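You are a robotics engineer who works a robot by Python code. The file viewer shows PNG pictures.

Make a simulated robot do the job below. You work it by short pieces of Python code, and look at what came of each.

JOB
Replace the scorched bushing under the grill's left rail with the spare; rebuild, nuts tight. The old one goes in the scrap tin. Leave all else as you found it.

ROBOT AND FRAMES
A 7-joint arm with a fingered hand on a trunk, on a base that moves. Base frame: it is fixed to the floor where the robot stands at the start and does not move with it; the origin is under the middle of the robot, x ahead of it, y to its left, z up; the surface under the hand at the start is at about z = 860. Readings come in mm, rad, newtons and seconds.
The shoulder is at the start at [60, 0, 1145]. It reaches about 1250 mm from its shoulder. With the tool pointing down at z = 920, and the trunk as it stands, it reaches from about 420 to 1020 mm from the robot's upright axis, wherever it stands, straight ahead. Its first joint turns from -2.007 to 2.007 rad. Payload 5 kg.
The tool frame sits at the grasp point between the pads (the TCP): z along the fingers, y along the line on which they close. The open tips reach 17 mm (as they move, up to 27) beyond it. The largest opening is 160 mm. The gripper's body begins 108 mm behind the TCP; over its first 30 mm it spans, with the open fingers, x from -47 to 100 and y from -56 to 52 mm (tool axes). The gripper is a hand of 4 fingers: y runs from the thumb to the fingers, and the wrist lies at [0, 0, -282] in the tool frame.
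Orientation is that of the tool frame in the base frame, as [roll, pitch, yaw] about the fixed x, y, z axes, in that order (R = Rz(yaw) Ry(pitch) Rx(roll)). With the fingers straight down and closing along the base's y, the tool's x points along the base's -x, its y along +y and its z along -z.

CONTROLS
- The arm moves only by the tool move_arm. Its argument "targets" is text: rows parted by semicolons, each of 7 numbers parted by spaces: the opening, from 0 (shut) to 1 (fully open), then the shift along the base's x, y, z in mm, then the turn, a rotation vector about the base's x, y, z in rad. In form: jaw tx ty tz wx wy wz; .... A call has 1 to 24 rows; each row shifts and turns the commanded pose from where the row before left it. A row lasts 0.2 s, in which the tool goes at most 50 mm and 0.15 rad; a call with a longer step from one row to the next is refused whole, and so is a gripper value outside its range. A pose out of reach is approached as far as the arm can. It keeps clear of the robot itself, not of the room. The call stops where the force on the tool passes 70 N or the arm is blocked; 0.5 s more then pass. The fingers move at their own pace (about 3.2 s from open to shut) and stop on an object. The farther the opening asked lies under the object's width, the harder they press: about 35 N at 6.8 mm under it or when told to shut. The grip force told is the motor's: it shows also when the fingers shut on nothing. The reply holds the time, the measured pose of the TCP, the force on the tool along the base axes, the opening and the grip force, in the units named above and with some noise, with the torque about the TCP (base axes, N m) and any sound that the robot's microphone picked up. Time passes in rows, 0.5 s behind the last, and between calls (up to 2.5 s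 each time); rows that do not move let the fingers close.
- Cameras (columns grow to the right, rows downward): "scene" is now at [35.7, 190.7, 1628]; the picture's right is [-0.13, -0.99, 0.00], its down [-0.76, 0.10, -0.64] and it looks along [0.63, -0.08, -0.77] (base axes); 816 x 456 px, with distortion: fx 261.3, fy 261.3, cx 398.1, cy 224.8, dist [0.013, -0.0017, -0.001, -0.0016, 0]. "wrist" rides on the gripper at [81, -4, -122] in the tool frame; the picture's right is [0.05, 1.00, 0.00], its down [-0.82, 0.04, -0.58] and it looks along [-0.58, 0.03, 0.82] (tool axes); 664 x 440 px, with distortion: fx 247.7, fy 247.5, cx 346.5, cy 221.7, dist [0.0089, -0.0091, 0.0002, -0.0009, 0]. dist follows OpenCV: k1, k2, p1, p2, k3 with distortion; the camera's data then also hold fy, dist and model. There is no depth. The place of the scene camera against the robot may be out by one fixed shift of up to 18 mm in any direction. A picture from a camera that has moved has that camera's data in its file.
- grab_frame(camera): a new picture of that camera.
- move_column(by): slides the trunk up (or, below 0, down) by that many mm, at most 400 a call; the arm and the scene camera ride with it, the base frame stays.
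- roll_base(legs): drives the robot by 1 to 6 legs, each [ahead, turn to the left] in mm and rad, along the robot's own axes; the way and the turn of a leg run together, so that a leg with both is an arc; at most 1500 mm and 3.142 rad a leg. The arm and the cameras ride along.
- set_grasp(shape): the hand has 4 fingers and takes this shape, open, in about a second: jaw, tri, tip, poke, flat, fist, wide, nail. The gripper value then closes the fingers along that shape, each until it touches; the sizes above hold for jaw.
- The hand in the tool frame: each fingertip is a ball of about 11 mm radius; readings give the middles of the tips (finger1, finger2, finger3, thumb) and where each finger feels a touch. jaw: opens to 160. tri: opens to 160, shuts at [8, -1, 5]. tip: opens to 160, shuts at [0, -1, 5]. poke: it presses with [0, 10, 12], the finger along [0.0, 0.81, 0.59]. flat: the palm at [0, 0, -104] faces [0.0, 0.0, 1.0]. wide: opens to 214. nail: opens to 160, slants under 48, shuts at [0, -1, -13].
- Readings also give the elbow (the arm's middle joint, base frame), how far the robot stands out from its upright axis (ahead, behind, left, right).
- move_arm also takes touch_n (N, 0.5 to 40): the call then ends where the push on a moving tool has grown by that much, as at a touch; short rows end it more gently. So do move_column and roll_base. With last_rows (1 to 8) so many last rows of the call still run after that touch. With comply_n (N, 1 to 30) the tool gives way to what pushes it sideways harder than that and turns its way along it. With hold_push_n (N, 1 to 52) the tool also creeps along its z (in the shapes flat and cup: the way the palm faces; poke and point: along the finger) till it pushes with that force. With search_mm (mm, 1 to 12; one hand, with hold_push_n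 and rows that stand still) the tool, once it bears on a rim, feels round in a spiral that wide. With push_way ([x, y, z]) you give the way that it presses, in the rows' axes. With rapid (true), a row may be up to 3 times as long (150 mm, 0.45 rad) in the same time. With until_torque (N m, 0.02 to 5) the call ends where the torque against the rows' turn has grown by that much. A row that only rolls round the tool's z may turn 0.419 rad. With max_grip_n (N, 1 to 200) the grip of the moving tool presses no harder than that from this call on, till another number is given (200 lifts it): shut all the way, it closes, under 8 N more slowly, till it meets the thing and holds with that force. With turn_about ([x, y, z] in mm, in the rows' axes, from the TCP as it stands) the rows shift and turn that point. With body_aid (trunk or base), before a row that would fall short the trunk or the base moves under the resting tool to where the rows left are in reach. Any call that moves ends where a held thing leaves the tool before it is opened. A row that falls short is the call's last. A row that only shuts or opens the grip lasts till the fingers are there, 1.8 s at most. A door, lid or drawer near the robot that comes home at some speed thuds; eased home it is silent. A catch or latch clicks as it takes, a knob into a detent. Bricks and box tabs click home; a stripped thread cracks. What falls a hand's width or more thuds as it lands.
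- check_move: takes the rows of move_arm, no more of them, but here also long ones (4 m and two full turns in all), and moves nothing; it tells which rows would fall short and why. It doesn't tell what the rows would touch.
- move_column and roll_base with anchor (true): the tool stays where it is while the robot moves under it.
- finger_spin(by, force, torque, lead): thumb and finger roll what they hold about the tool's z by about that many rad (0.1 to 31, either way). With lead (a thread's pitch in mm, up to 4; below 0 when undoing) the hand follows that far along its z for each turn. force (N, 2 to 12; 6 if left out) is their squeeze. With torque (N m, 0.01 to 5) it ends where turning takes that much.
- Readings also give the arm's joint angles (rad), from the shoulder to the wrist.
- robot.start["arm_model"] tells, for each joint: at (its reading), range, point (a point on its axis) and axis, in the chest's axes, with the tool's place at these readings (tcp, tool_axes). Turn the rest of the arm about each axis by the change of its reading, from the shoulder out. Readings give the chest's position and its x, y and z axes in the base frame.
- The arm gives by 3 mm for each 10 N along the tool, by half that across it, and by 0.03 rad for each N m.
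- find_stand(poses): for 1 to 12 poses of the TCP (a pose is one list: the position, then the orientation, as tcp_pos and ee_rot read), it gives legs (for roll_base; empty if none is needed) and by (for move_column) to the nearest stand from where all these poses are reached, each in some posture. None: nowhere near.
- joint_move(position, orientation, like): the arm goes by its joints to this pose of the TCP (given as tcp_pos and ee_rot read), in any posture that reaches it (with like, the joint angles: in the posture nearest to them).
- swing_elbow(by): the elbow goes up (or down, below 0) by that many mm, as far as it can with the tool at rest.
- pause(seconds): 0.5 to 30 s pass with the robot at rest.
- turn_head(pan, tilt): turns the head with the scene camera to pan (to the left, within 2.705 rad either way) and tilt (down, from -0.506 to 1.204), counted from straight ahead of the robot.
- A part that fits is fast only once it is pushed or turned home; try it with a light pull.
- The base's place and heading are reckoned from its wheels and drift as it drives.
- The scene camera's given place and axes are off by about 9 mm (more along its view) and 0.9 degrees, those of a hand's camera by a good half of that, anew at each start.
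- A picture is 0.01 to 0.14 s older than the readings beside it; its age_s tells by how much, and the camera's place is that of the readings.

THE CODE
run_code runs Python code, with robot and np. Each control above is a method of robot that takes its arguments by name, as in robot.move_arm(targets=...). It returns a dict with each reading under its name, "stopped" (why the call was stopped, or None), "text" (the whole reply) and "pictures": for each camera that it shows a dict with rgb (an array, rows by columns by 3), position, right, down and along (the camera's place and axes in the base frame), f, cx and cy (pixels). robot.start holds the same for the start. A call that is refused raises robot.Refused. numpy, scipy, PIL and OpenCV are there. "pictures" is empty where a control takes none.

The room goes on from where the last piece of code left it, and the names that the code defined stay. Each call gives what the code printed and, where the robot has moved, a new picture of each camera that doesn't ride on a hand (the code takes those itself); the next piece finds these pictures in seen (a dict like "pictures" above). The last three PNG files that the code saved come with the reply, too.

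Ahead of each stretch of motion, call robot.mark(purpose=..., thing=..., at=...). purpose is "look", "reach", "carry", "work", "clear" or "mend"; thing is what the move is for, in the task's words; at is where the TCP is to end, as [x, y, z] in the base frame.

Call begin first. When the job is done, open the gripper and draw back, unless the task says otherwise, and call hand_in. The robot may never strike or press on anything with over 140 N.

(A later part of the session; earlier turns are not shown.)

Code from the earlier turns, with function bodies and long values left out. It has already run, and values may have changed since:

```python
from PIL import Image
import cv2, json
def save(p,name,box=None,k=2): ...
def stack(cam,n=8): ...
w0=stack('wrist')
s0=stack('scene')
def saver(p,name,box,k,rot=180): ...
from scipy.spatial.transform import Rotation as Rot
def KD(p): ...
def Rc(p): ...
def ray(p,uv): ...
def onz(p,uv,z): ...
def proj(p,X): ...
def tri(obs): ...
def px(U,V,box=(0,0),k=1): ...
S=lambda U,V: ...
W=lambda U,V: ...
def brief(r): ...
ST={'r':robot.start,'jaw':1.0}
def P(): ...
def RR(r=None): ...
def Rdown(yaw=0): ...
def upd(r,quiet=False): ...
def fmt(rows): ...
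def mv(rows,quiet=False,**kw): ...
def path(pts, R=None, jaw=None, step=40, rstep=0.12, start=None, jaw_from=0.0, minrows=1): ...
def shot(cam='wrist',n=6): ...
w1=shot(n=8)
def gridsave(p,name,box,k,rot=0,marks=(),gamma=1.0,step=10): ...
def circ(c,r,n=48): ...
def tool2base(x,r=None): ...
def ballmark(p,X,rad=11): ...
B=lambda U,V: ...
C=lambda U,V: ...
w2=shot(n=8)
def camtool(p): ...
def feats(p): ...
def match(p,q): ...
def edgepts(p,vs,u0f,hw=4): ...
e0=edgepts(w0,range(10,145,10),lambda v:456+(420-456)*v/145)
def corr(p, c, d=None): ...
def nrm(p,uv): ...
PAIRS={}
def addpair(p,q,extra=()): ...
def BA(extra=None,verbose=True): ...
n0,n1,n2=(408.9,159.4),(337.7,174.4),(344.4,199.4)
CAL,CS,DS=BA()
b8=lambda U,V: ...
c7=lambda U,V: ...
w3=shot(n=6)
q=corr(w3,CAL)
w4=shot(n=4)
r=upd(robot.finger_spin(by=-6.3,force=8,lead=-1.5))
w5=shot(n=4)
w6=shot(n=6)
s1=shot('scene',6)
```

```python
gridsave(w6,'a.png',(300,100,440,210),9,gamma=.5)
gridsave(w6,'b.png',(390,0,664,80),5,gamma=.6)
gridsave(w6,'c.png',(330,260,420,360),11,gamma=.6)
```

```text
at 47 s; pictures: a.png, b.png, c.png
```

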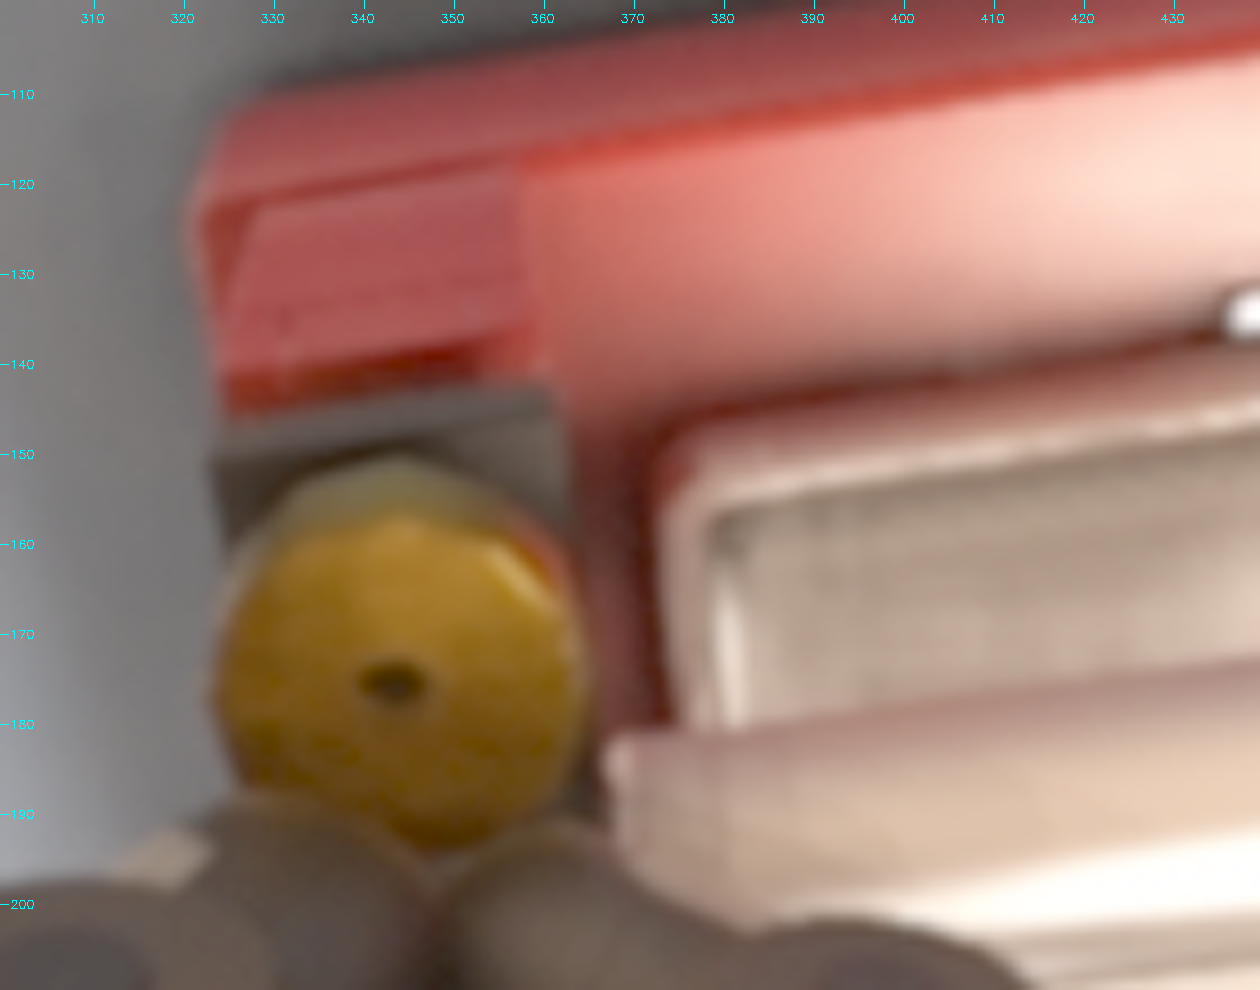

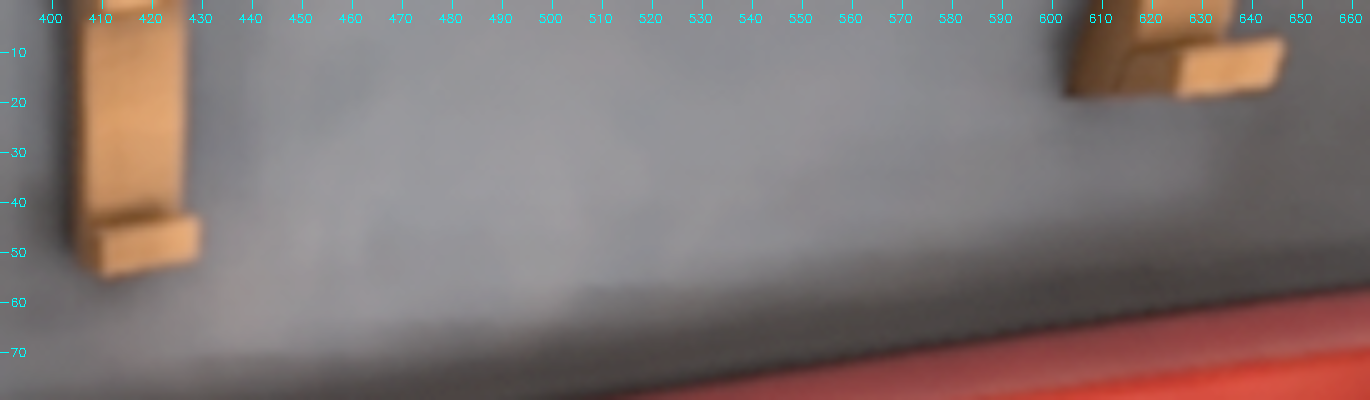

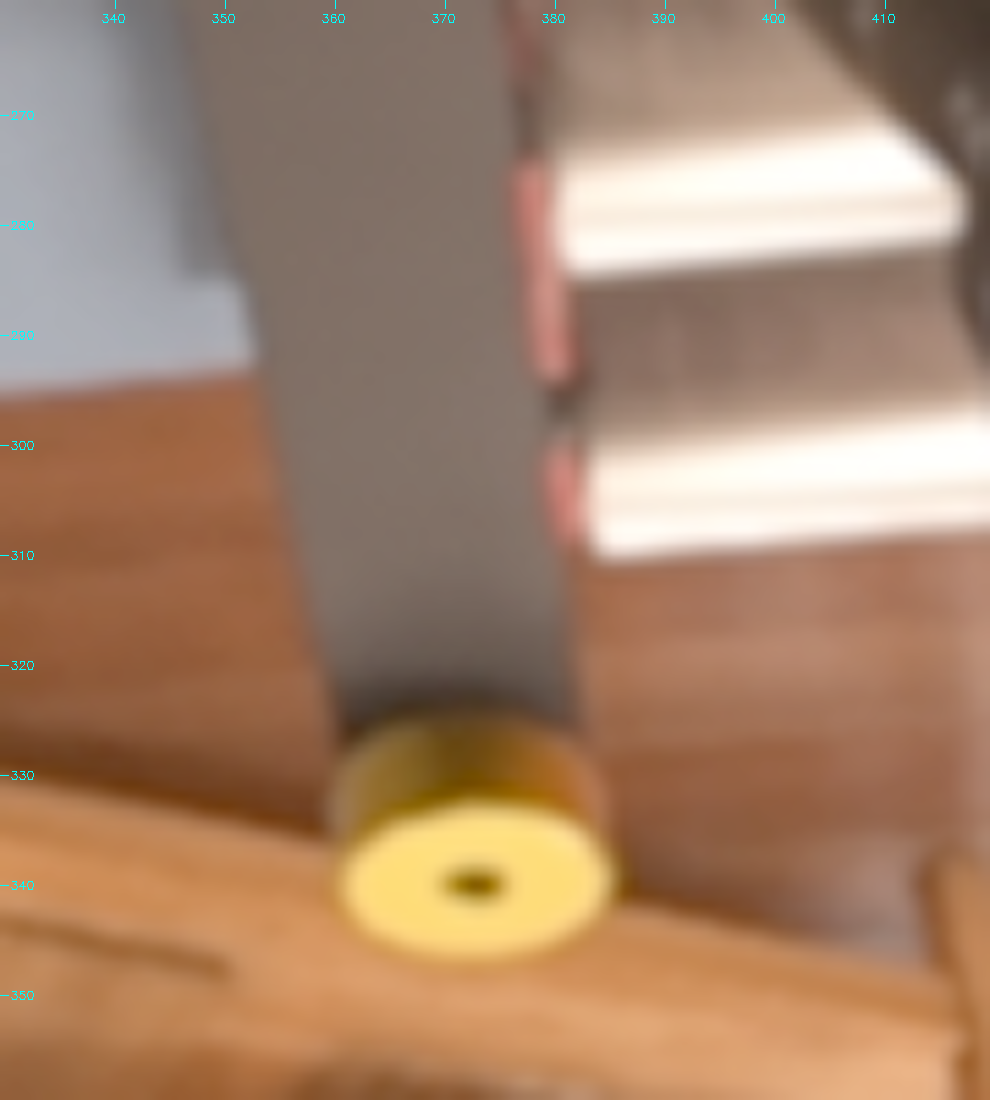

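```python
w4['r']=w4['r']; n3=(342.8,213.3); n4=(346.4,212.6)
addpair(w2,w3,[(n2,n3)]); addpair(w1,w3,[(n1,n3)])
PAIRS[('x',id(w6))]=(w0,w6,np.zeros((0,3)),np.zeros((0,3)))
def tri_raw(obs):
    A=np.zeros((3,3));b=np.zeros(3)
    for p,uv in obs:
        o,d=ray(p,uv); M=np.eye(3)-np.outer(d,d);A+=M;b+=M@o
    return np.linalg.solve(A,b)
PTS={'Lpost1':[(w0,(343.7,162.4)),(w1,c7(1077,232)),(w6,(419.6,48.8))],
     'Rpost1':[(w0,b8(124,124)),(w1,c7(134,171)),(w6,(635.5,13.5))],
     'nutBL':[(w0,n0),(w1,n1),(w2,n2),(w3,n3)]}
def extra(c,Cs):
    out=[]
    for k,obs in PTS.items():
        o=[(Cs[id(p)],uv) for p,uv in obs]; X=tri_raw(o)
        out+=[(proj(p,X)-uv)/0.4 for p,uv in o]
    return np.concatenate(out)
CAL,CS,DS=BA(extra)
def C(p): return CS.get(id(p)) or corr(p,CAL)
for k,obs in PTS.items(): print(k,tri([(C(p),uv) for p,uv in obs]))
for d in DS.values(): print(d.round(4))
NBL=tri_raw([(C(p),uv) for p,uv in PTS['nutBL']])
for z in (986,988,990,992,994): print(z,onz(C(w6),(343.2,175.8),z).round(1))
FL=onz(C(w6),(372.9,339.7),NBL[2]); print('FL',FL, 'BR',onz(C(w0),(132.3,140.3),NBL[2]))
gridsave(w6,'c.png',(350,310,400,355),20,gamma=.6,marks=[proj(C(w6),circ(FL,13)),proj(C(w6),circ(FL-[0,0,10],13))])
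```

```text
170
110
cam [-0.0007 -0.0105 -0.0023] [-1.03  1.11 -6.33] sd [0.0034 0.0033 0.0038 0.7475 0.7825 1.1631] rms 0.86
Lpost1 (array([650.3, 251.5, 883.6]), [0.0, 0.0, 0.0])
Rpost1 (array([647.2,  83.4, 883.9]), [0.2, 0.3, 0.1])
nutBL (array([599.9, 323.7, 991.1]), [0.0, 0.1, 0.0, 0.1])
[-1.700e-03 -5.000e-04  1.000e-04  1.245e-01 -4.930e-02 -3.681e-01]
[-0.001  -0.0004 -0.0021  0.3169 -0.0996  0.3312]
[ 5.000e-04  1.500e-03  1.000e-03 -1.540e-01  5.190e-01  3.427e-01]
[ 1.500e-03 -9.000e-04  2.000e-04 -4.536e-01 -4.305e-01 -2.625e-01]
[ 0.0003 -0.0003  0.0007  0.1662  0.0604 -0.0433]
986 [595.9 324.  986. ]
988 [596.8 323.8 988. ]
990 [597.7 323.6 990. ]
992 [598.7 323.4 992. ]
994 [599.6 323.2 994. ]
FL [404.30415291 326.57529228 991.1494577 ] BR [594.05843976  25.84296496 991.1494577 ]
at 47 s; pictures: c.png
```

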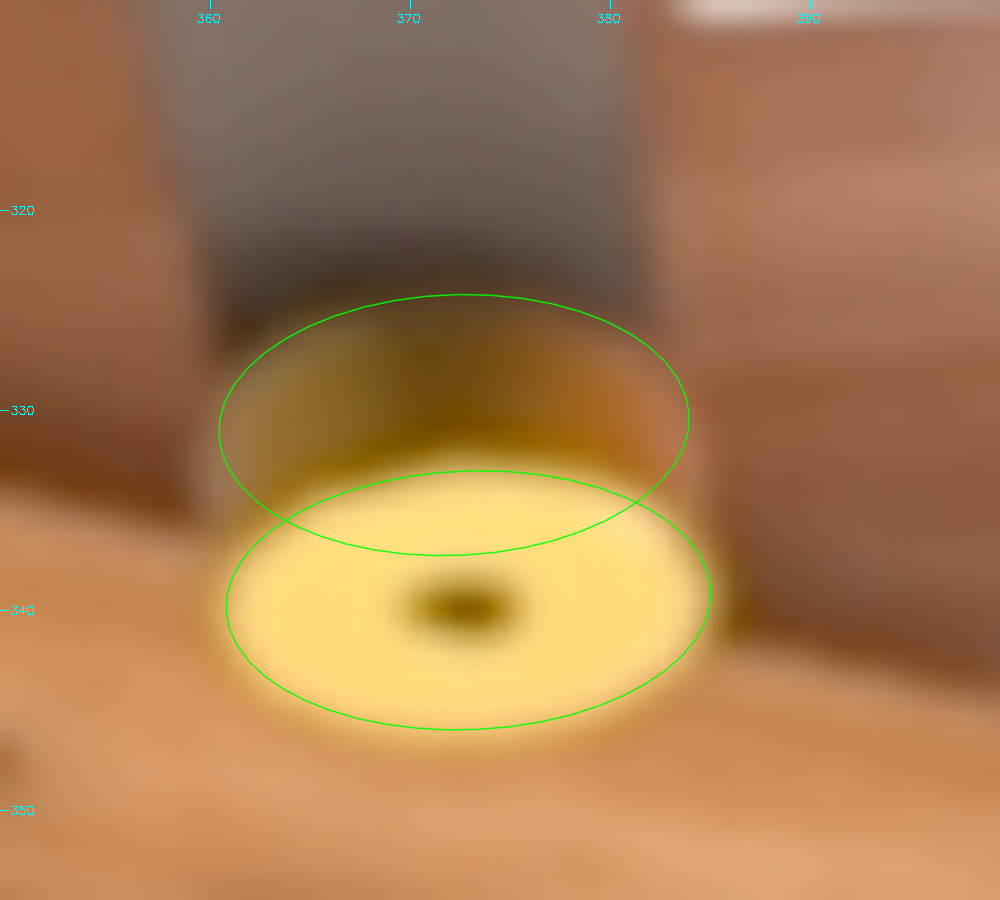

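```python
def outline(p,X,r,n=12): return proj(C(p),circ(X,r))
N6=onz(C(w6),(343.2,175.8),994.3)
gridsave(w6,'a.png',(310,135,380,200),14,gamma=.5,marks=[outline(w6,N6,14),outline(w6,N6-[0,0,10],14),outline(w6,N6,3.2)])
gridsave(w3,'b.png',(310,175,380,240),14,gamma=.5,marks=[outline(w3,NBL,14),outline(w3,NBL-[0,0,10],14),outline(w3,NBL,3.2)])
for z in (978,981,984):
    print(z,'rail end w6',onz(C(w6),(323.2,150.5),z).round(1),onz(C(w6),(361,144.8),z).round(1),'w0 edge',onz(C(w0),e0[-1],z).round(1),onz(C(w0),e0[0],z).round(1),'w2',onz(C(w2),(362.8,180),z).round(1),onz(C(w2),(328.4,175),z).round(1),'w6 edges',onz(C(w6),(353,293),z).round(1),onz(C(w6),(381,313),z).round(1))
```

```text
978 rail end w6 [611.8 334.3 978. ] [611.3 309.8 978. ] w0 edge [582.  336.7 978. ] [471.6 339.4 978. ] w2 [590.9 336.2 978. ] [588.4 311.7 978. ] w6 edges [468.2 337.8 978. ] [431.2 314.  978. ]
981 rail end w6 [612.8 333.8 981. ] [612.3 309.8 981. ] w0 edge [581.1 335.8 981. ] [472.  338.4 981. ] w2 [589.5 336.  981. ] [587.  311.9 981. ] w6 edges [472.  337.3 981. ] [435.6 313.9 981. ]
984 rail end w6 [613.8 333.3 984. ] [613.3 309.8 984. ] w0 edge [580.2 334.9 984. ] [472.3 337.5 984. ] w2 [588.1 335.7 984. ] [585.6 312.1 984. ] w6 edges [475.8 336.7 984. ] [440.1 313.8 984. ]
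at 47 s; pictures: a.png, b.png
```

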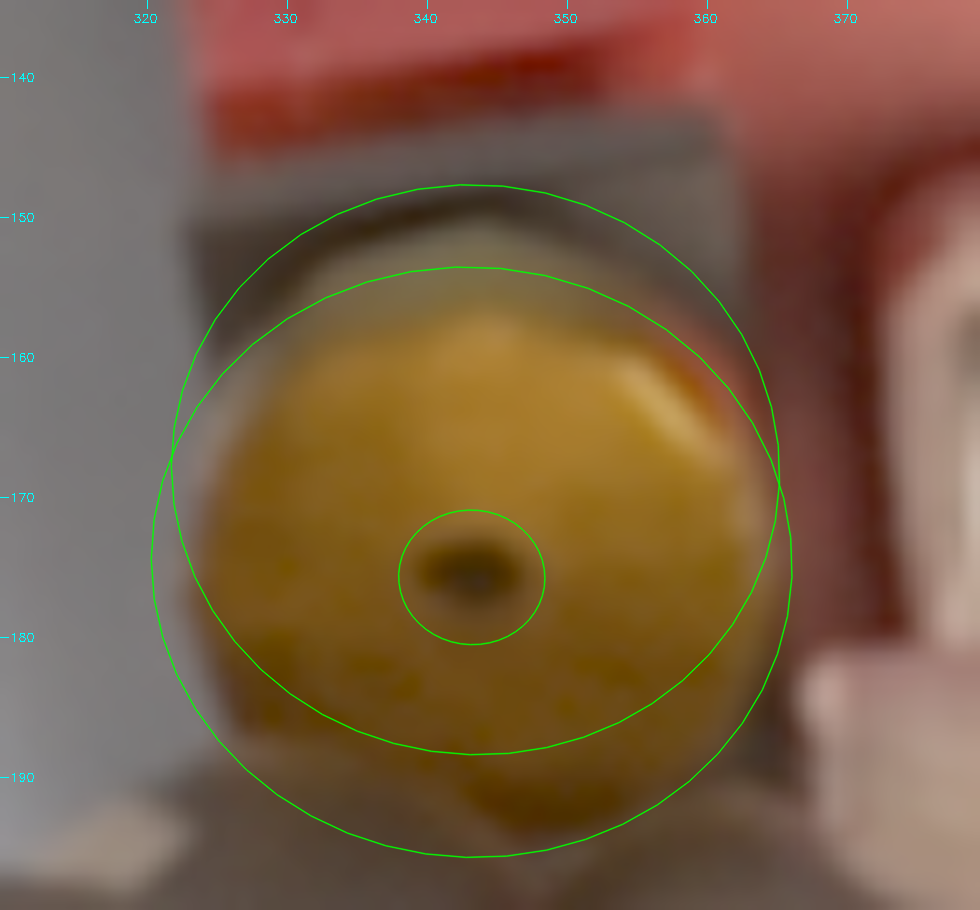

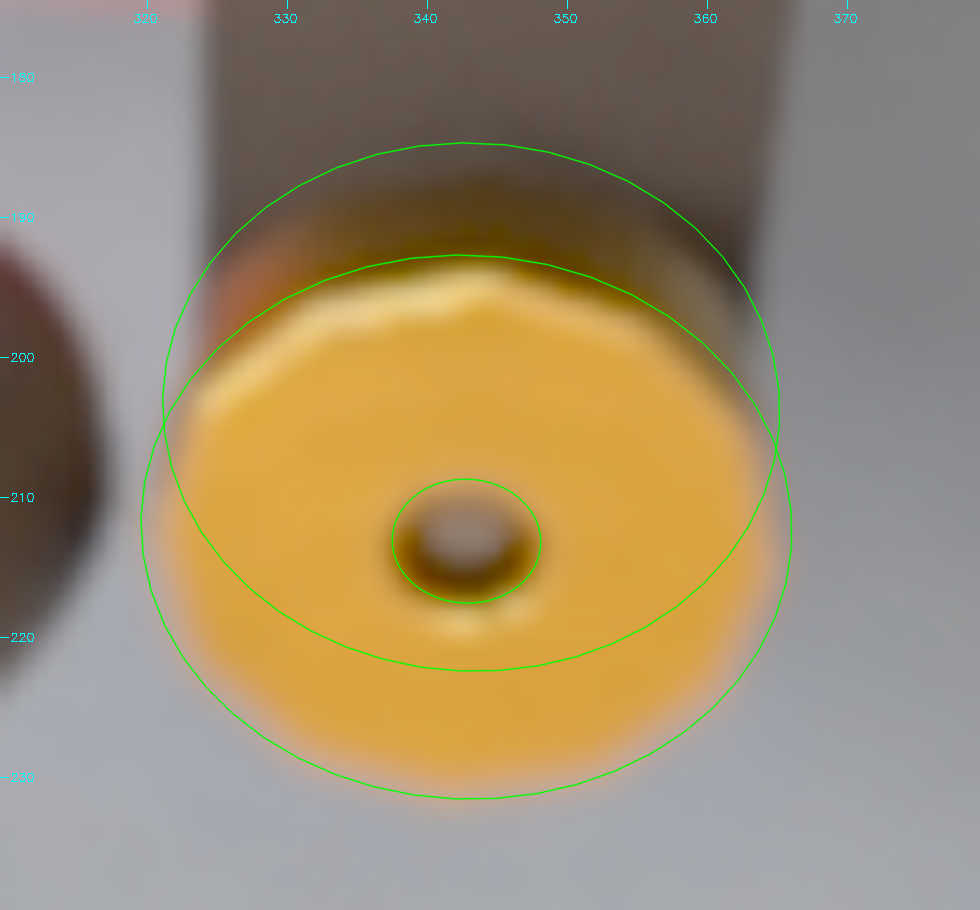

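```python
def yawrel(r=None):
    M=RR(r).as_matrix(); return np.arctan2(-M[1,0],-M[0,0])
def rolls(a,jaw=None,mx=0.41):
    # a: turn about base z (CCW positive), as pure rolls round the tool's z
    n=int(np.ceil(abs(a)/mx)); return [[ST['jaw'] if jaw is None else jaw,0,0,0,0,0,a/n]]*n
def joints(): print('   joints',ST['r']['joint angles'],'elbow',ST['r']['elbow'],'yaw',round(yawrel(),3))
robot.mark(purpose='mend',thing='back nut of the left rail',at=[599.8,324,1000])
d=np.array([599.8,324.0,1017])-P()
rows=[[0.1,0,0,d[2],0,0,0],[0.26,d[0]/2,d[1]/2,0,0,0,-0.14],[0.26,d[0]/2,d[1]/2,0,0,0,-0.14]]+rolls(-1.571-(yawrel()-0.28),0.26)
print(robot.check_move(targets=fmt(rows))['text'])
mv(rows); joints()
w7=shot(); gridsave(w7,'a.png',(270,130,430,260),8,gamma=.6,marks=[outline(w7,NBL,13.3),outline(w7,NBL,3.2)]); save(w7,'w.png')
```

```text
every row is in reach
fingertips at the last pose, as now bent (base frame): [[720.0, 353.0, 1028.0], [605.0, 323.0, 1010.0], [720.0, 293.0, 1029.0], [586.0, 323.0, 1012.0]]
stopped=None | time=50.6 | tcp_pos=[597.8, 322.8, 1016.6] | ee_rot=[3.139, 0.008, 1.563] | contact_force=[0.6, 0.3, 1.2] | moment=[0.02, 0.01, 0.0] | finger_gap=41.8 | finger_force=0.0
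    fingertips: [[29.3, 122.4, -13.3], [-0.1, 30.9, 6.6], [-29.3, 124.6, -15.2], [-0.6, -33.4, 3.6]] ; joints allow a turn about the tool's z of: [3.316, -4.538]
   joints [0.047, 0.574, 0.778, 1.855, -0.51, 0.923, 0.977] elbow [357.4, 16.6, 1546.7] yaw -1.579
at 51 s; pictures: scene, a.png, w.png
```

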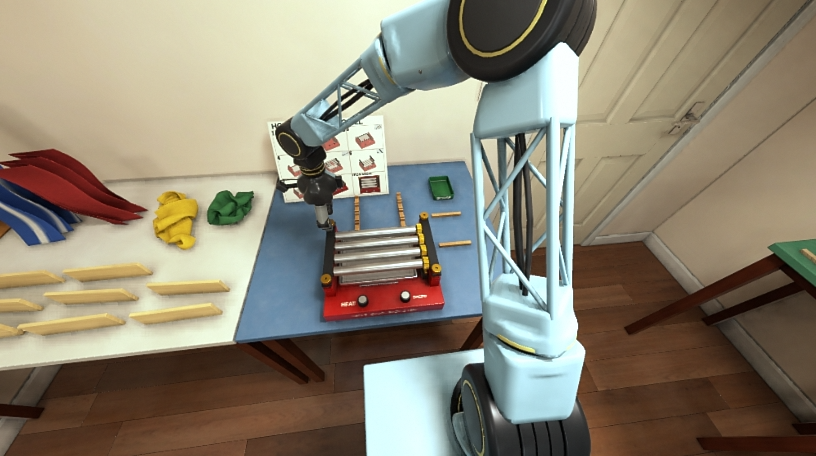

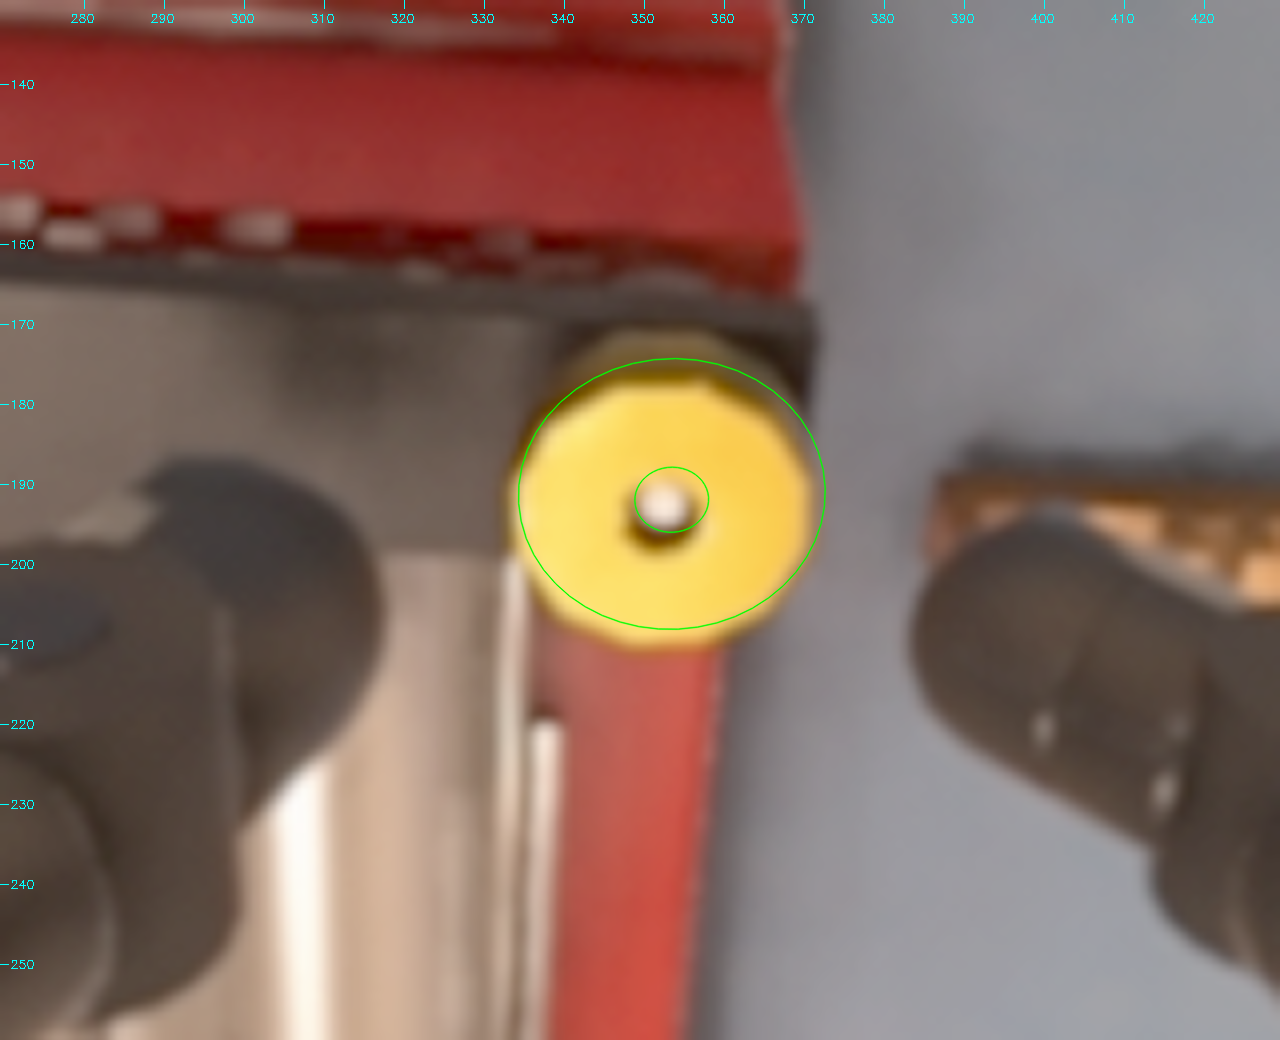

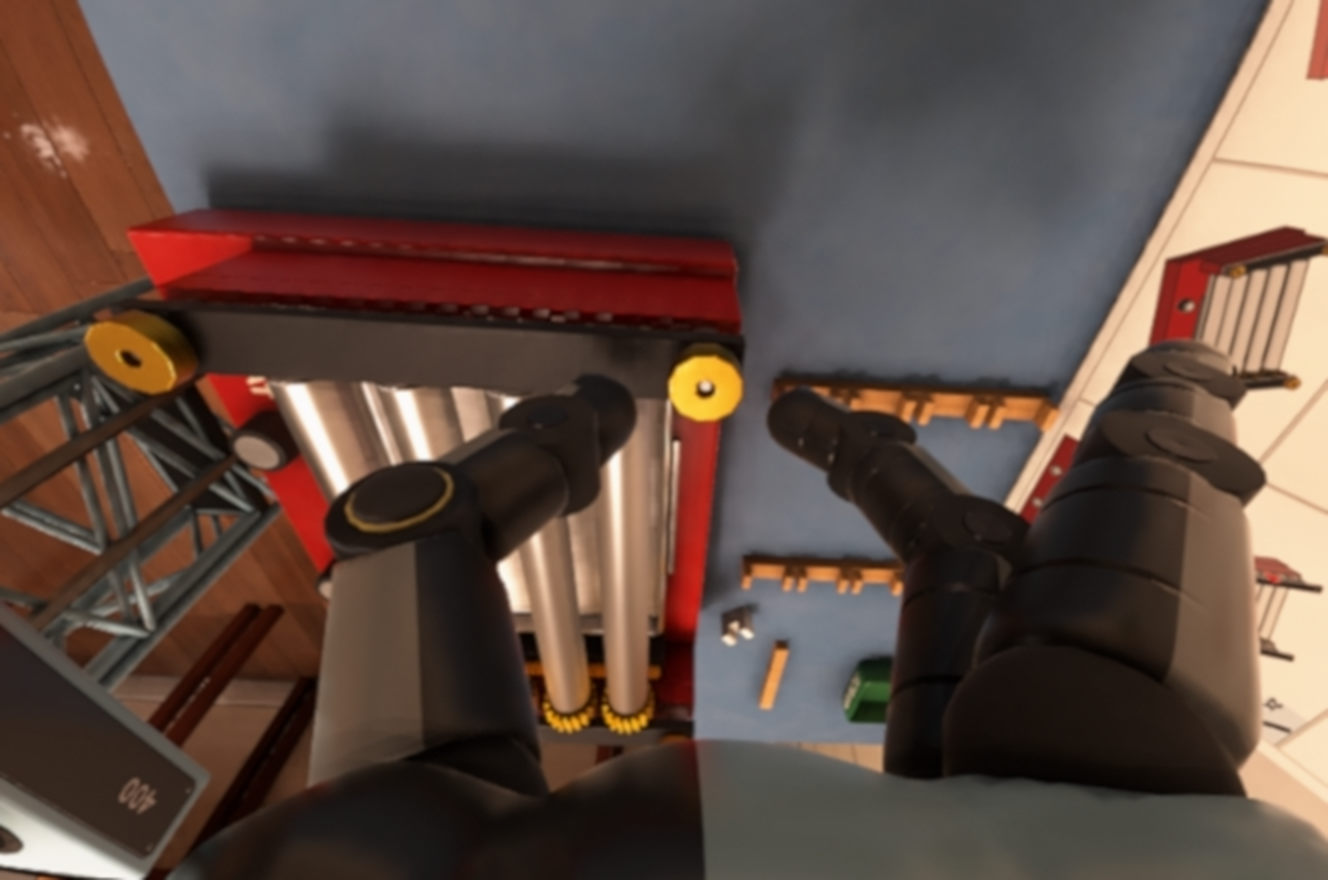

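```python
gridsave(w7,'a.png',(350,260,450,365),11,gamma=.8)
gridsave(w7,'b.png',(30,140,130,210),12,gamma=.6)
gridsave(w7,'c.png',(375,175,540,225),8,gamma=.8)
```

```text
at 51 s; pictures: a.png, b.png, c.png
```

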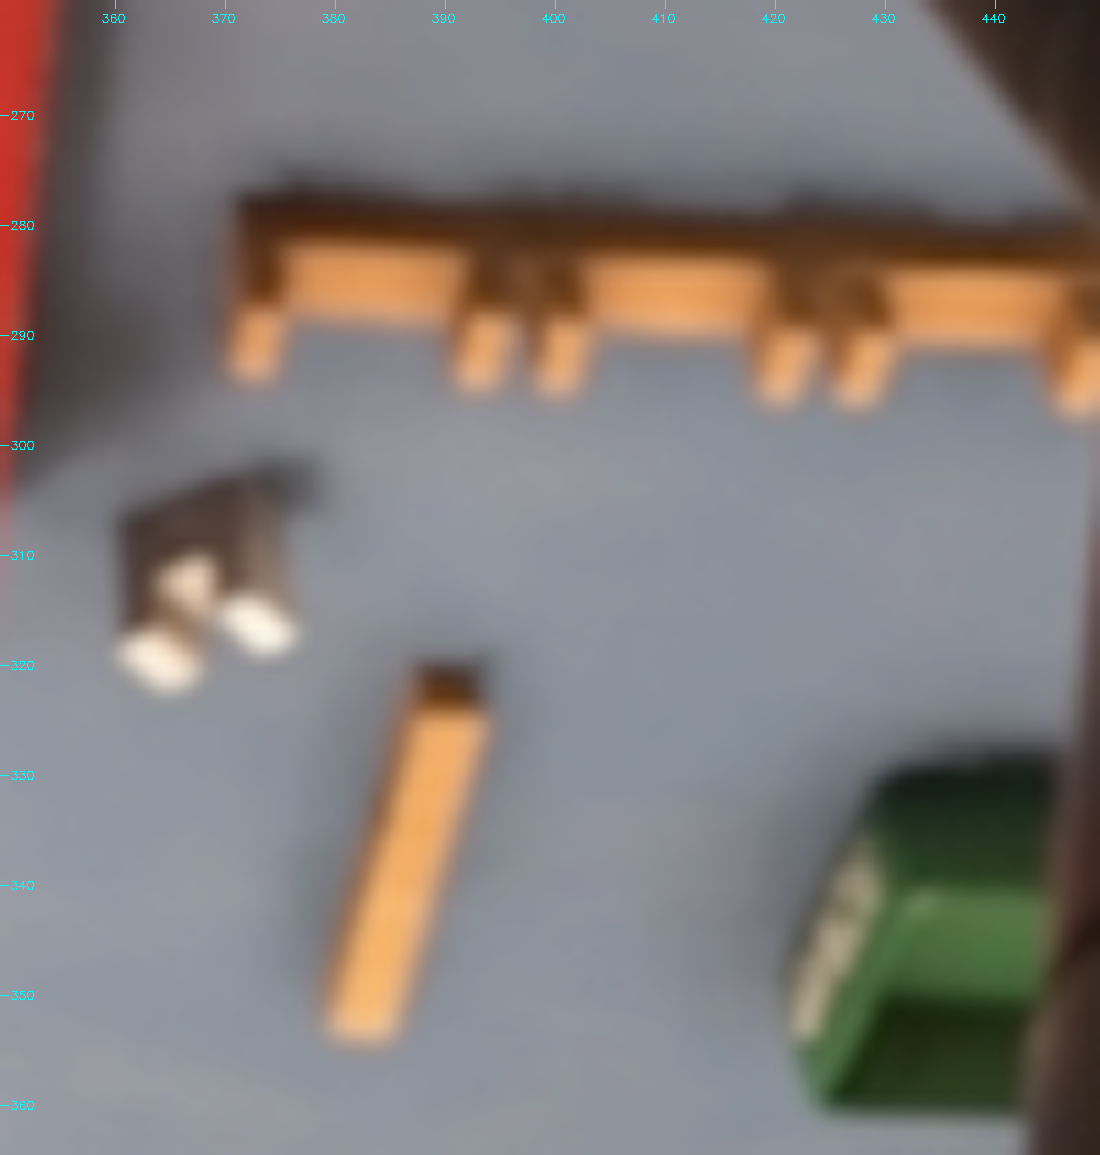

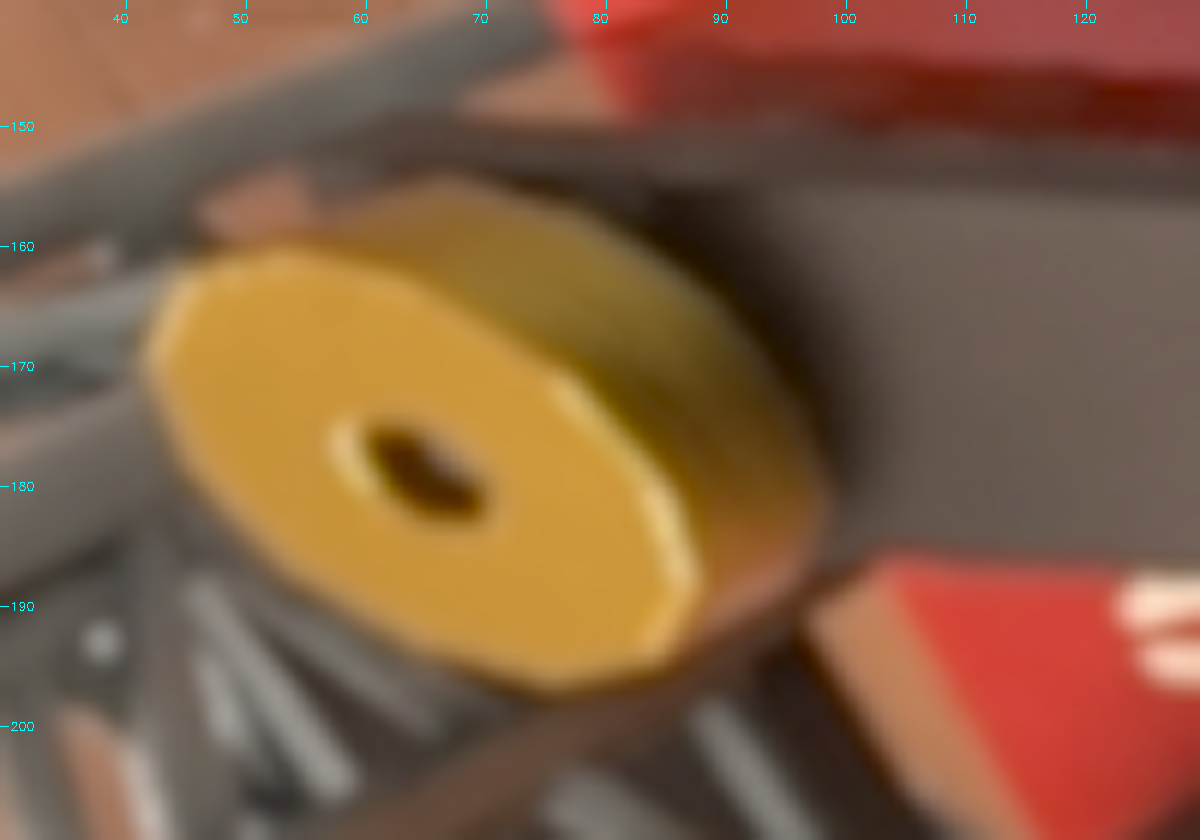

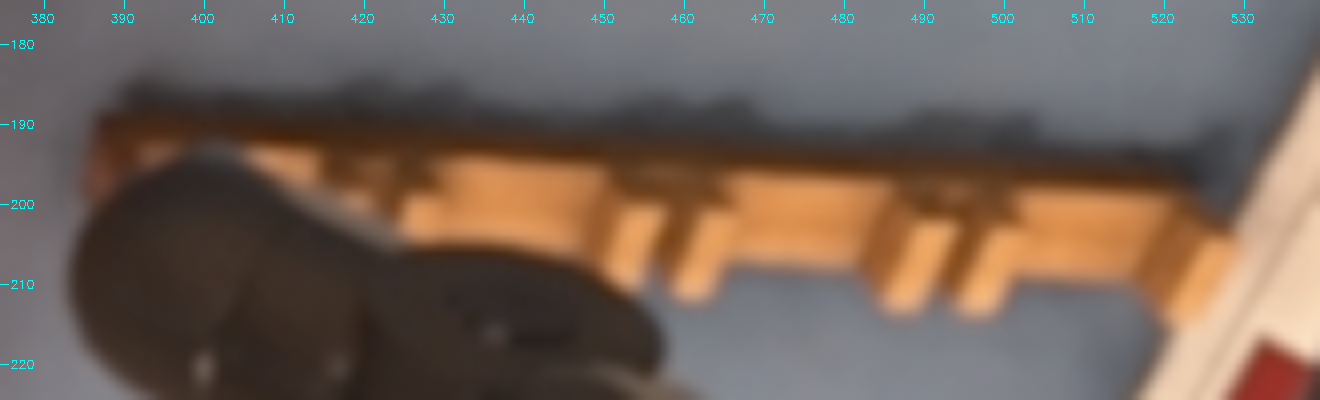

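```python
PAIRS[('x',id(w7))]=(w0,w7,np.zeros((0,3)),np.zeros((0,3)))
Cc=lambda U,V:px(U,V,(0,90),6)
PTS['Rpost1'].append((w7,(372.9,290.8)))
PTS.update({'Rpost2':[(w0,b8(160,286)),(w1,c7(202,338)),(w7,(393.6,291.7))],
 'Rpost3':[(w0,b8(168,339)),(w1,c7(223,393)),(w7,(400.7,292.0))],
 'Rpost4':[(w0,b8(198,476)),(w1,c7(287,534)),(w7,(421.0,292.9))],
 'Rpost5':[(w0,b8(204,523)),(w1,c7(303,581)),(w7,(428.0,293.2))],
 'Lpost6':[(w0,b8(962,692)),(w1,c7(1124,747)),(w7,(489.2,207.6))],
 'Lpost7':[(w0,b8(961,736)),(w1,c7(1125,788)),(w7,(498.0,208.2))],
 'spareN':[(w0,(181.0,148.0)),(w1,Cc(487,397)),(w7,(364.0,319.4))],
 'spareF':[(w0,(191.2,157.6)),(w1,Cc(576,466)),(w7,(373.0,316.3))],
 'nutFL':[(w6,(372.9,339.7)),(w7,(64.9,178.7))],
 'nutBL2':[(w6,(343.6,175.6)),(w7,(352.3,193.6))]})
CAL,CS,DS=BA(extra)
XP={}
for k,obs in PTS.items(): XP[k]=tri_raw([(C(p),uv) for p,uv in obs]); print(k,tri([(C(p),uv) for p,uv in obs]))
for d in DS.values(): print(d.round(4))
FL=XP['nutFL']
gridsave(w7,'b.png',(30,140,130,210),12,gamma=.6,marks=[outline(w7,FL,13),outline(w7,FL-[0,0,10],13)])
```

```text
cam [-0.0028 -0.009  -0.002 ] [-1.32  0.71 -6.62] sd [0.0018 0.0029 0.0037 0.5883 0.6161 1.0259] rms 0.83
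Lpost1 (array([650.4, 251.7, 883.5]), [0.1, 0.1, 0.0])
Rpost1 (array([647.5,  83.4, 883.3]), [0.2, 0.2, 0.2, 0.2])
nutBL (array([599.5, 323.7, 991.6]), [0.0, 0.1, 0.0, 0.1])
Rpost2 (array([681.1,  83.4, 883.9]), [0.2, 0.3, 0.2])
Rpost3 (array([693.1,  82.6, 883.6]), [0.1, 0.2, 0.1])
Rpost4 (array([726. ,  82.8, 884. ]), [0.3, 0.2, 0.3])
Rpost5 (array([738.1,  81.7, 883.5]), [0.1, 0.2, 0.1])
Lpost6 (array([774.5, 249.7, 884.3]), [0.1, 0.3, 0.2])
Lpost7 (array([785.4, 249.7, 885.7]), [0.7, 0.2, 0.6])
spareN (array([640.1,   3.6, 884. ]), [0.1, 0.3, 0.4])
spareF (array([654.9,  14.3, 884. ]), [0.1, 0.1, 0.0])
nutFL (array([406.7, 326.3, 992.7]), [0.0, 0.0])
nutBL2 (array([599.3, 323.1, 992.8]), [0.0, 0.0])
[-2.000e-03  4.000e-04  3.000e-04 -2.880e-02 -9.400e-02 -4.547e-01]
[-7.000e-04 -2.000e-04 -2.200e-03  2.410e-01 -1.603e-01  2.049e-01]
[ 0.0006  0.0017  0.0009 -0.1584  0.5401  0.2851]
[ 1.600e-03 -8.000e-04  1.000e-04 -4.347e-01 -3.681e-01 -2.593e-01]
[ 0.0013 -0.0003  0.0013  0.1727  0.1803 -0.2066]
[-1.500e-03 -1.000e-03 -3.000e-04  2.082e-01 -9.810e-02  4.305e-01]
at 51 s; pictures: b.png
```

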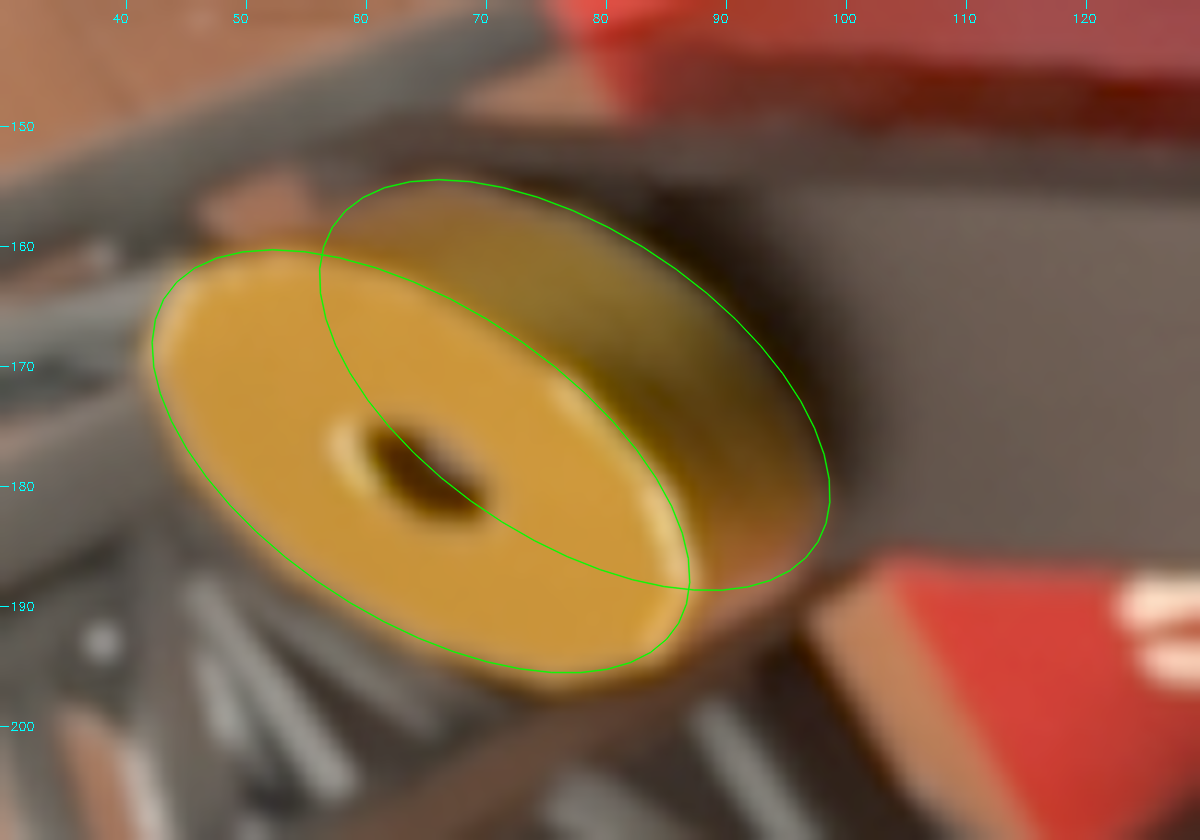

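```python
robot.mark(purpose='reach',thing='back nut of the left rail',at=[599.4,323.4,999])
d=np.array([599.4,323.4,1003])-np.array([598.2,323.0,1016.6])
rows=[[0.26,*(d/2),0,0,0]]*2+[[0.26,0,0,-1.5,0,0,0]]*6
mv(rows,touch_n=2); joints()
def camtcp(p):
    M=Rc(p).T@CT_R.T; return (np.array(p['position'])-M@CT_P).round(1)
CT_P=np.mean([camtool(p)[0] for p in (w0,w1,w2,w3,w6,w7)],0); CT_R=Rot.from_matrix(np.array([camtool(p)[1] for p in (w0,w1,w2,w3,w6,w7)])).mean().as_matrix(); print(CT_P)
w8=shot(); print(camtcp(w8)); gridsave(w8,'a.png',(280,160,420,260),8,gamma=.6,marks=[outline(w8,XP['nutBL2'],13),outline(w8,XP['nutBL2'],3.2)])
```

```text
stopped=stopped in row 7: the force on the tool changed by as much as was asked; the commanded pose now lies on the row's line, as far along as the tool got | time=52.6 | tcp_pos=[599.7, 324.8, 999.6] | ee_rot=[3.137, 0.008, 1.572] | contact_force=[0.1, 0.4, 1.2] | moment=[-0.05, 0.04, 0.06] | finger_gap=42.0 | finger_force=0.1
    fingertips: [[29.3, 122.4, -13.3], [-0.1, 30.9, 6.6], [-29.3, 124.6, -15.2], [0.4, -33.9, 4.4]] ; touch: [-, -, -, [5.8, -37.3, 19.8]] ; joints allow a turn about the tool's z of: [3.316, -4.538]
   joints [0.031, 0.597, 0.759, 1.861, -0.527, 0.897, 0.983] elbow [366.2, 20.1, 1542.6] yaw -1.57
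[  81.12711584   -3.49923615 -121.68488298]
[599.6 324.3 997.9]
at 53 s; pictures: scene, a.png
```

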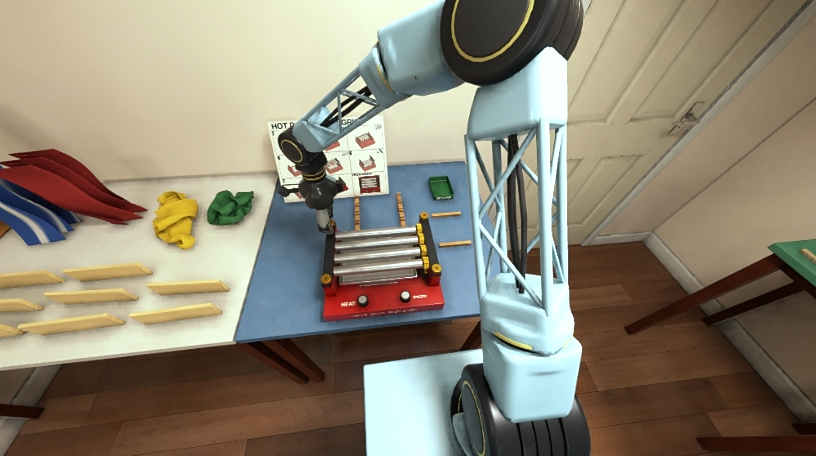

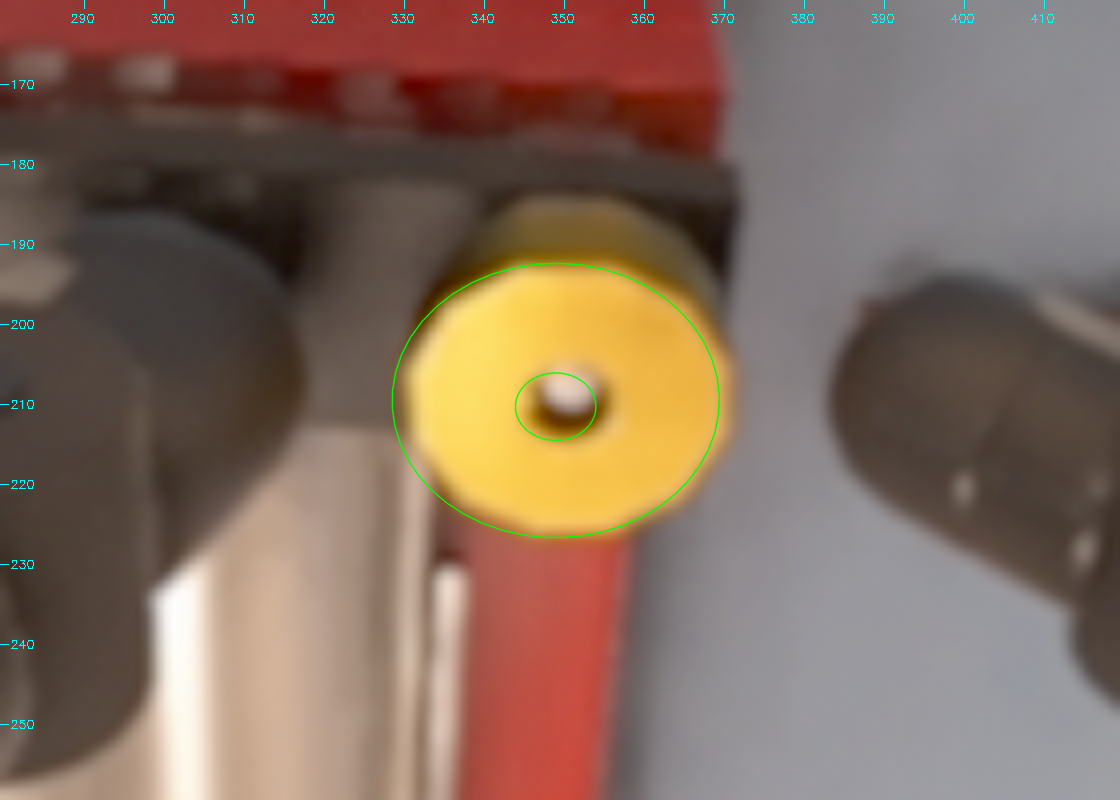

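```python
robot.mark(purpose='work',thing='back nut of the left rail',at=[600,323.4,1000])
tilt=(Rdown(yawrel())*RR().inv()).as_rotvec(); print(tilt)
mv([[0.26,0.9,-1.1,0.8,tilt[0]*.8,tilt[1]*.8,0],[0,0,0,0,0,0,0],[0,0,0,0,0,0,0],[0,0,0,0,0,0,0]],max_grip_n=12)
wa=shot(n=3)
mv(rolls(1.5,0,0.3)); joints()
wb=shot(n=3)
def montage(ps,name,box=(290,165,410,255),k=5,gamma=.6,cols=3):
    ims=[]
    for p in ps:
        a=(255*(p['rgb'][box[1]:box[3],box[0]:box[2]]/255.)**gamma).astype(np.uint8); im=cv2.resize(a,None,fx=k,fy=k,interpolation=cv2.INTER_CUBIC).copy()
        for u in range((box[0]//10+1)*10,box[2],10):
            U=int((u-box[0]+.5)*k); cv2.line(im,(U,0),(U,6),(0,255,255),1); cv2.putText(im,str(u),(U-12,18),0,.35,(0,255,255),1)
        for v in range((box[1]//10+1)*10,box[3],10):
            V=int((v-box[1]+.5)*k); cv2.line(im,(0,V),(6,V),(0,255,255),1); cv2.putText(im,str(v),(8,V+4),0,.35,(0,255,255),1)
        ims.append(im)
    cols=min(cols,len(ims))
    while len(ims)%cols: ims.append(0*ims[0])
    Image.fromarray(np.vstack([np.hstack(ims[i:i+cols]) for i in range(0,len(ims),cols)])).save(name)
montage([wa,wb],'a.png',k=6)
```

```text
[ 7.99445212e-03  4.60225514e-03 -1.83706144e-05]
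stopped=None | time=54.9 | tcp_pos=[599.3, 322.4, 998.3] | ee_rot=[3.138, -0.002, 1.573] | contact_force=[-2.2, -0.2, -0.2] | moment=[0.0, -0.01, 0.01] | finger_gap=22.1 | finger_force=11.4
    mean force: [-1.26, -0.25, -0.05] ; fingertips: [[29.6, 105.2, -0.5], [0.8, 20.4, 6.4], [-29.9, 104.7, 0.8], [-0.1, -24.7, 3.3]] ; touch: [-, [-1.1, 11.8, 5.9], -, [2.6, -15.5, 4.6]] ; joints allow a turn about the tool's z of: [3.316, -4.538]
stopped=None | time=56.3 | tcp_pos=[602.0, 323.5, 999.3] | ee_rot=[3.138, 0.003, 3.075] | contact_force=[-0.1, 1.9, -0.4] | moment=[0.0, 0.0, -0.02] | finger_gap=21.0 | finger_force=11.8
    fingertips: [[30.4, 104.8, 0.6], [0.2, 21.0, 6.0], [-30.0, 94.0, 5.0], [0.1, -23.0, 4.1]] ; touch: [-, [-1.2, 13.1, 6.2], -, [0.8, -12.8, 5.6]] ; joints allow a turn about the tool's z of: [4.887, -2.967]
   joints [0.244, 0.766, 1.1, 1.862, -0.805, 1.031, -0.309] elbow [417.5, -49.6, 1490.3] yaw -0.067
at 56 s; pictures: scene, a.png
```

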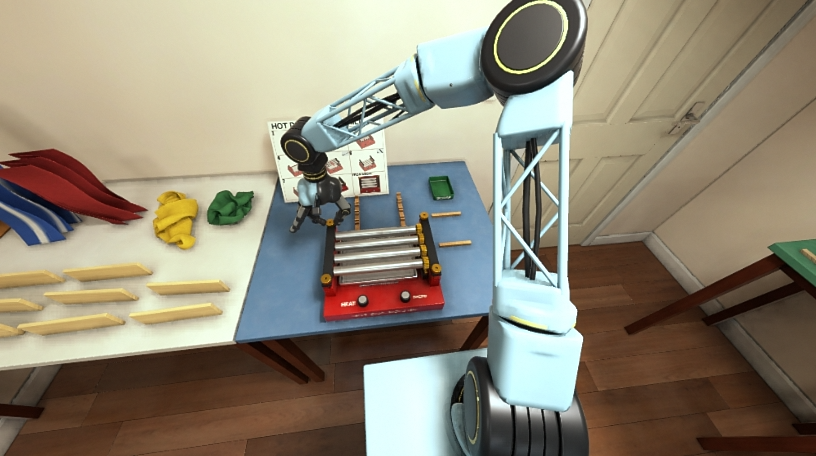

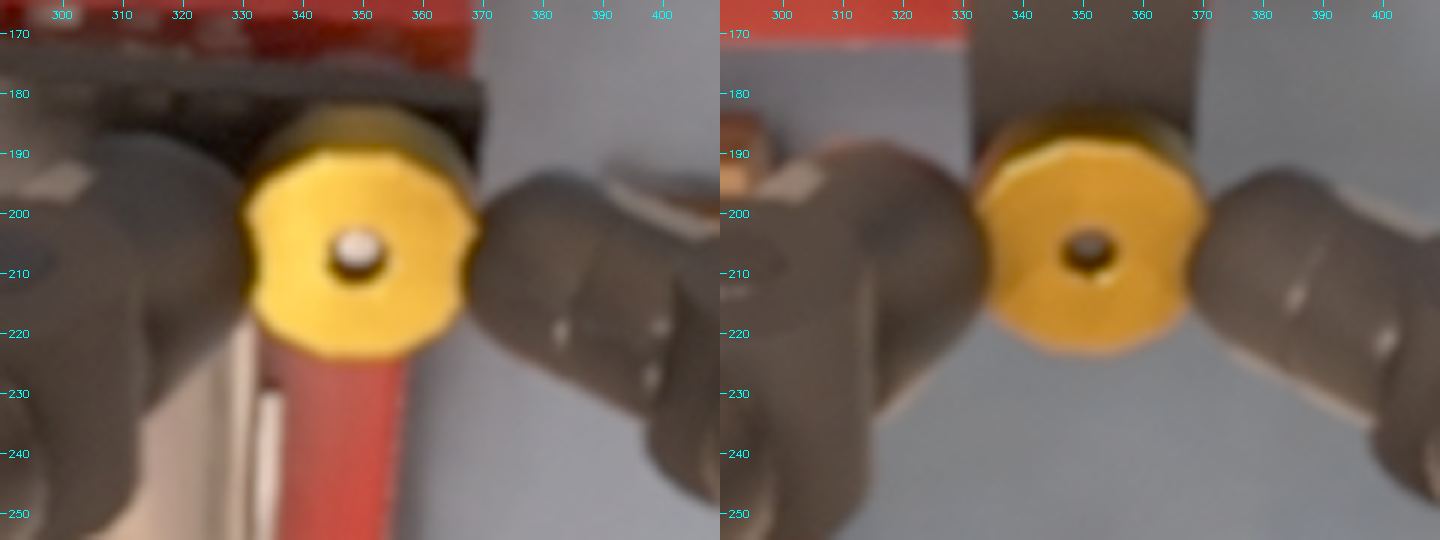

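```python
mv(rolls(1.05,0,0.36)); joints()
wc=shot(n=3); montage([wa,wb,wc],'a.png',box=(320,175,380,235),k=8)
print(camtcp(wa),camtcp(wb),camtcp(wc))
```

```text
stopped=None | time=57.3 | tcp_pos=[601.9, 323.8, 999.1] | ee_rot=[3.134, 0.003, -2.158] | contact_force=[0.2, 4.6, 0.6] | moment=[0.04, -0.01, -0.04] | finger_gap=21.0 | finger_force=11.9
    fingertips: [[30.4, 104.8, 0.6], [0.2, 21.0, 6.0], [-30.0, 94.0, 5.0], [0.0, -22.3, 3.3]] ; touch: [-, [-1.6, 13.0, 6.1], -, [1.0, -12.6, 5.9]] ; joints allow a turn about the tool's z of: [5.934, -1.92]
   joints [0.325, 0.922, 1.288, 1.859, -0.972, 1.173, -1.239] elbow [454.8, -91.3, 1436.6] yaw 0.984
[601.1 322.3 999.1] [599.7 319.8 999.4] [600.9 322.9 999.9]
at 57 s; pictures: scene, a.png
```

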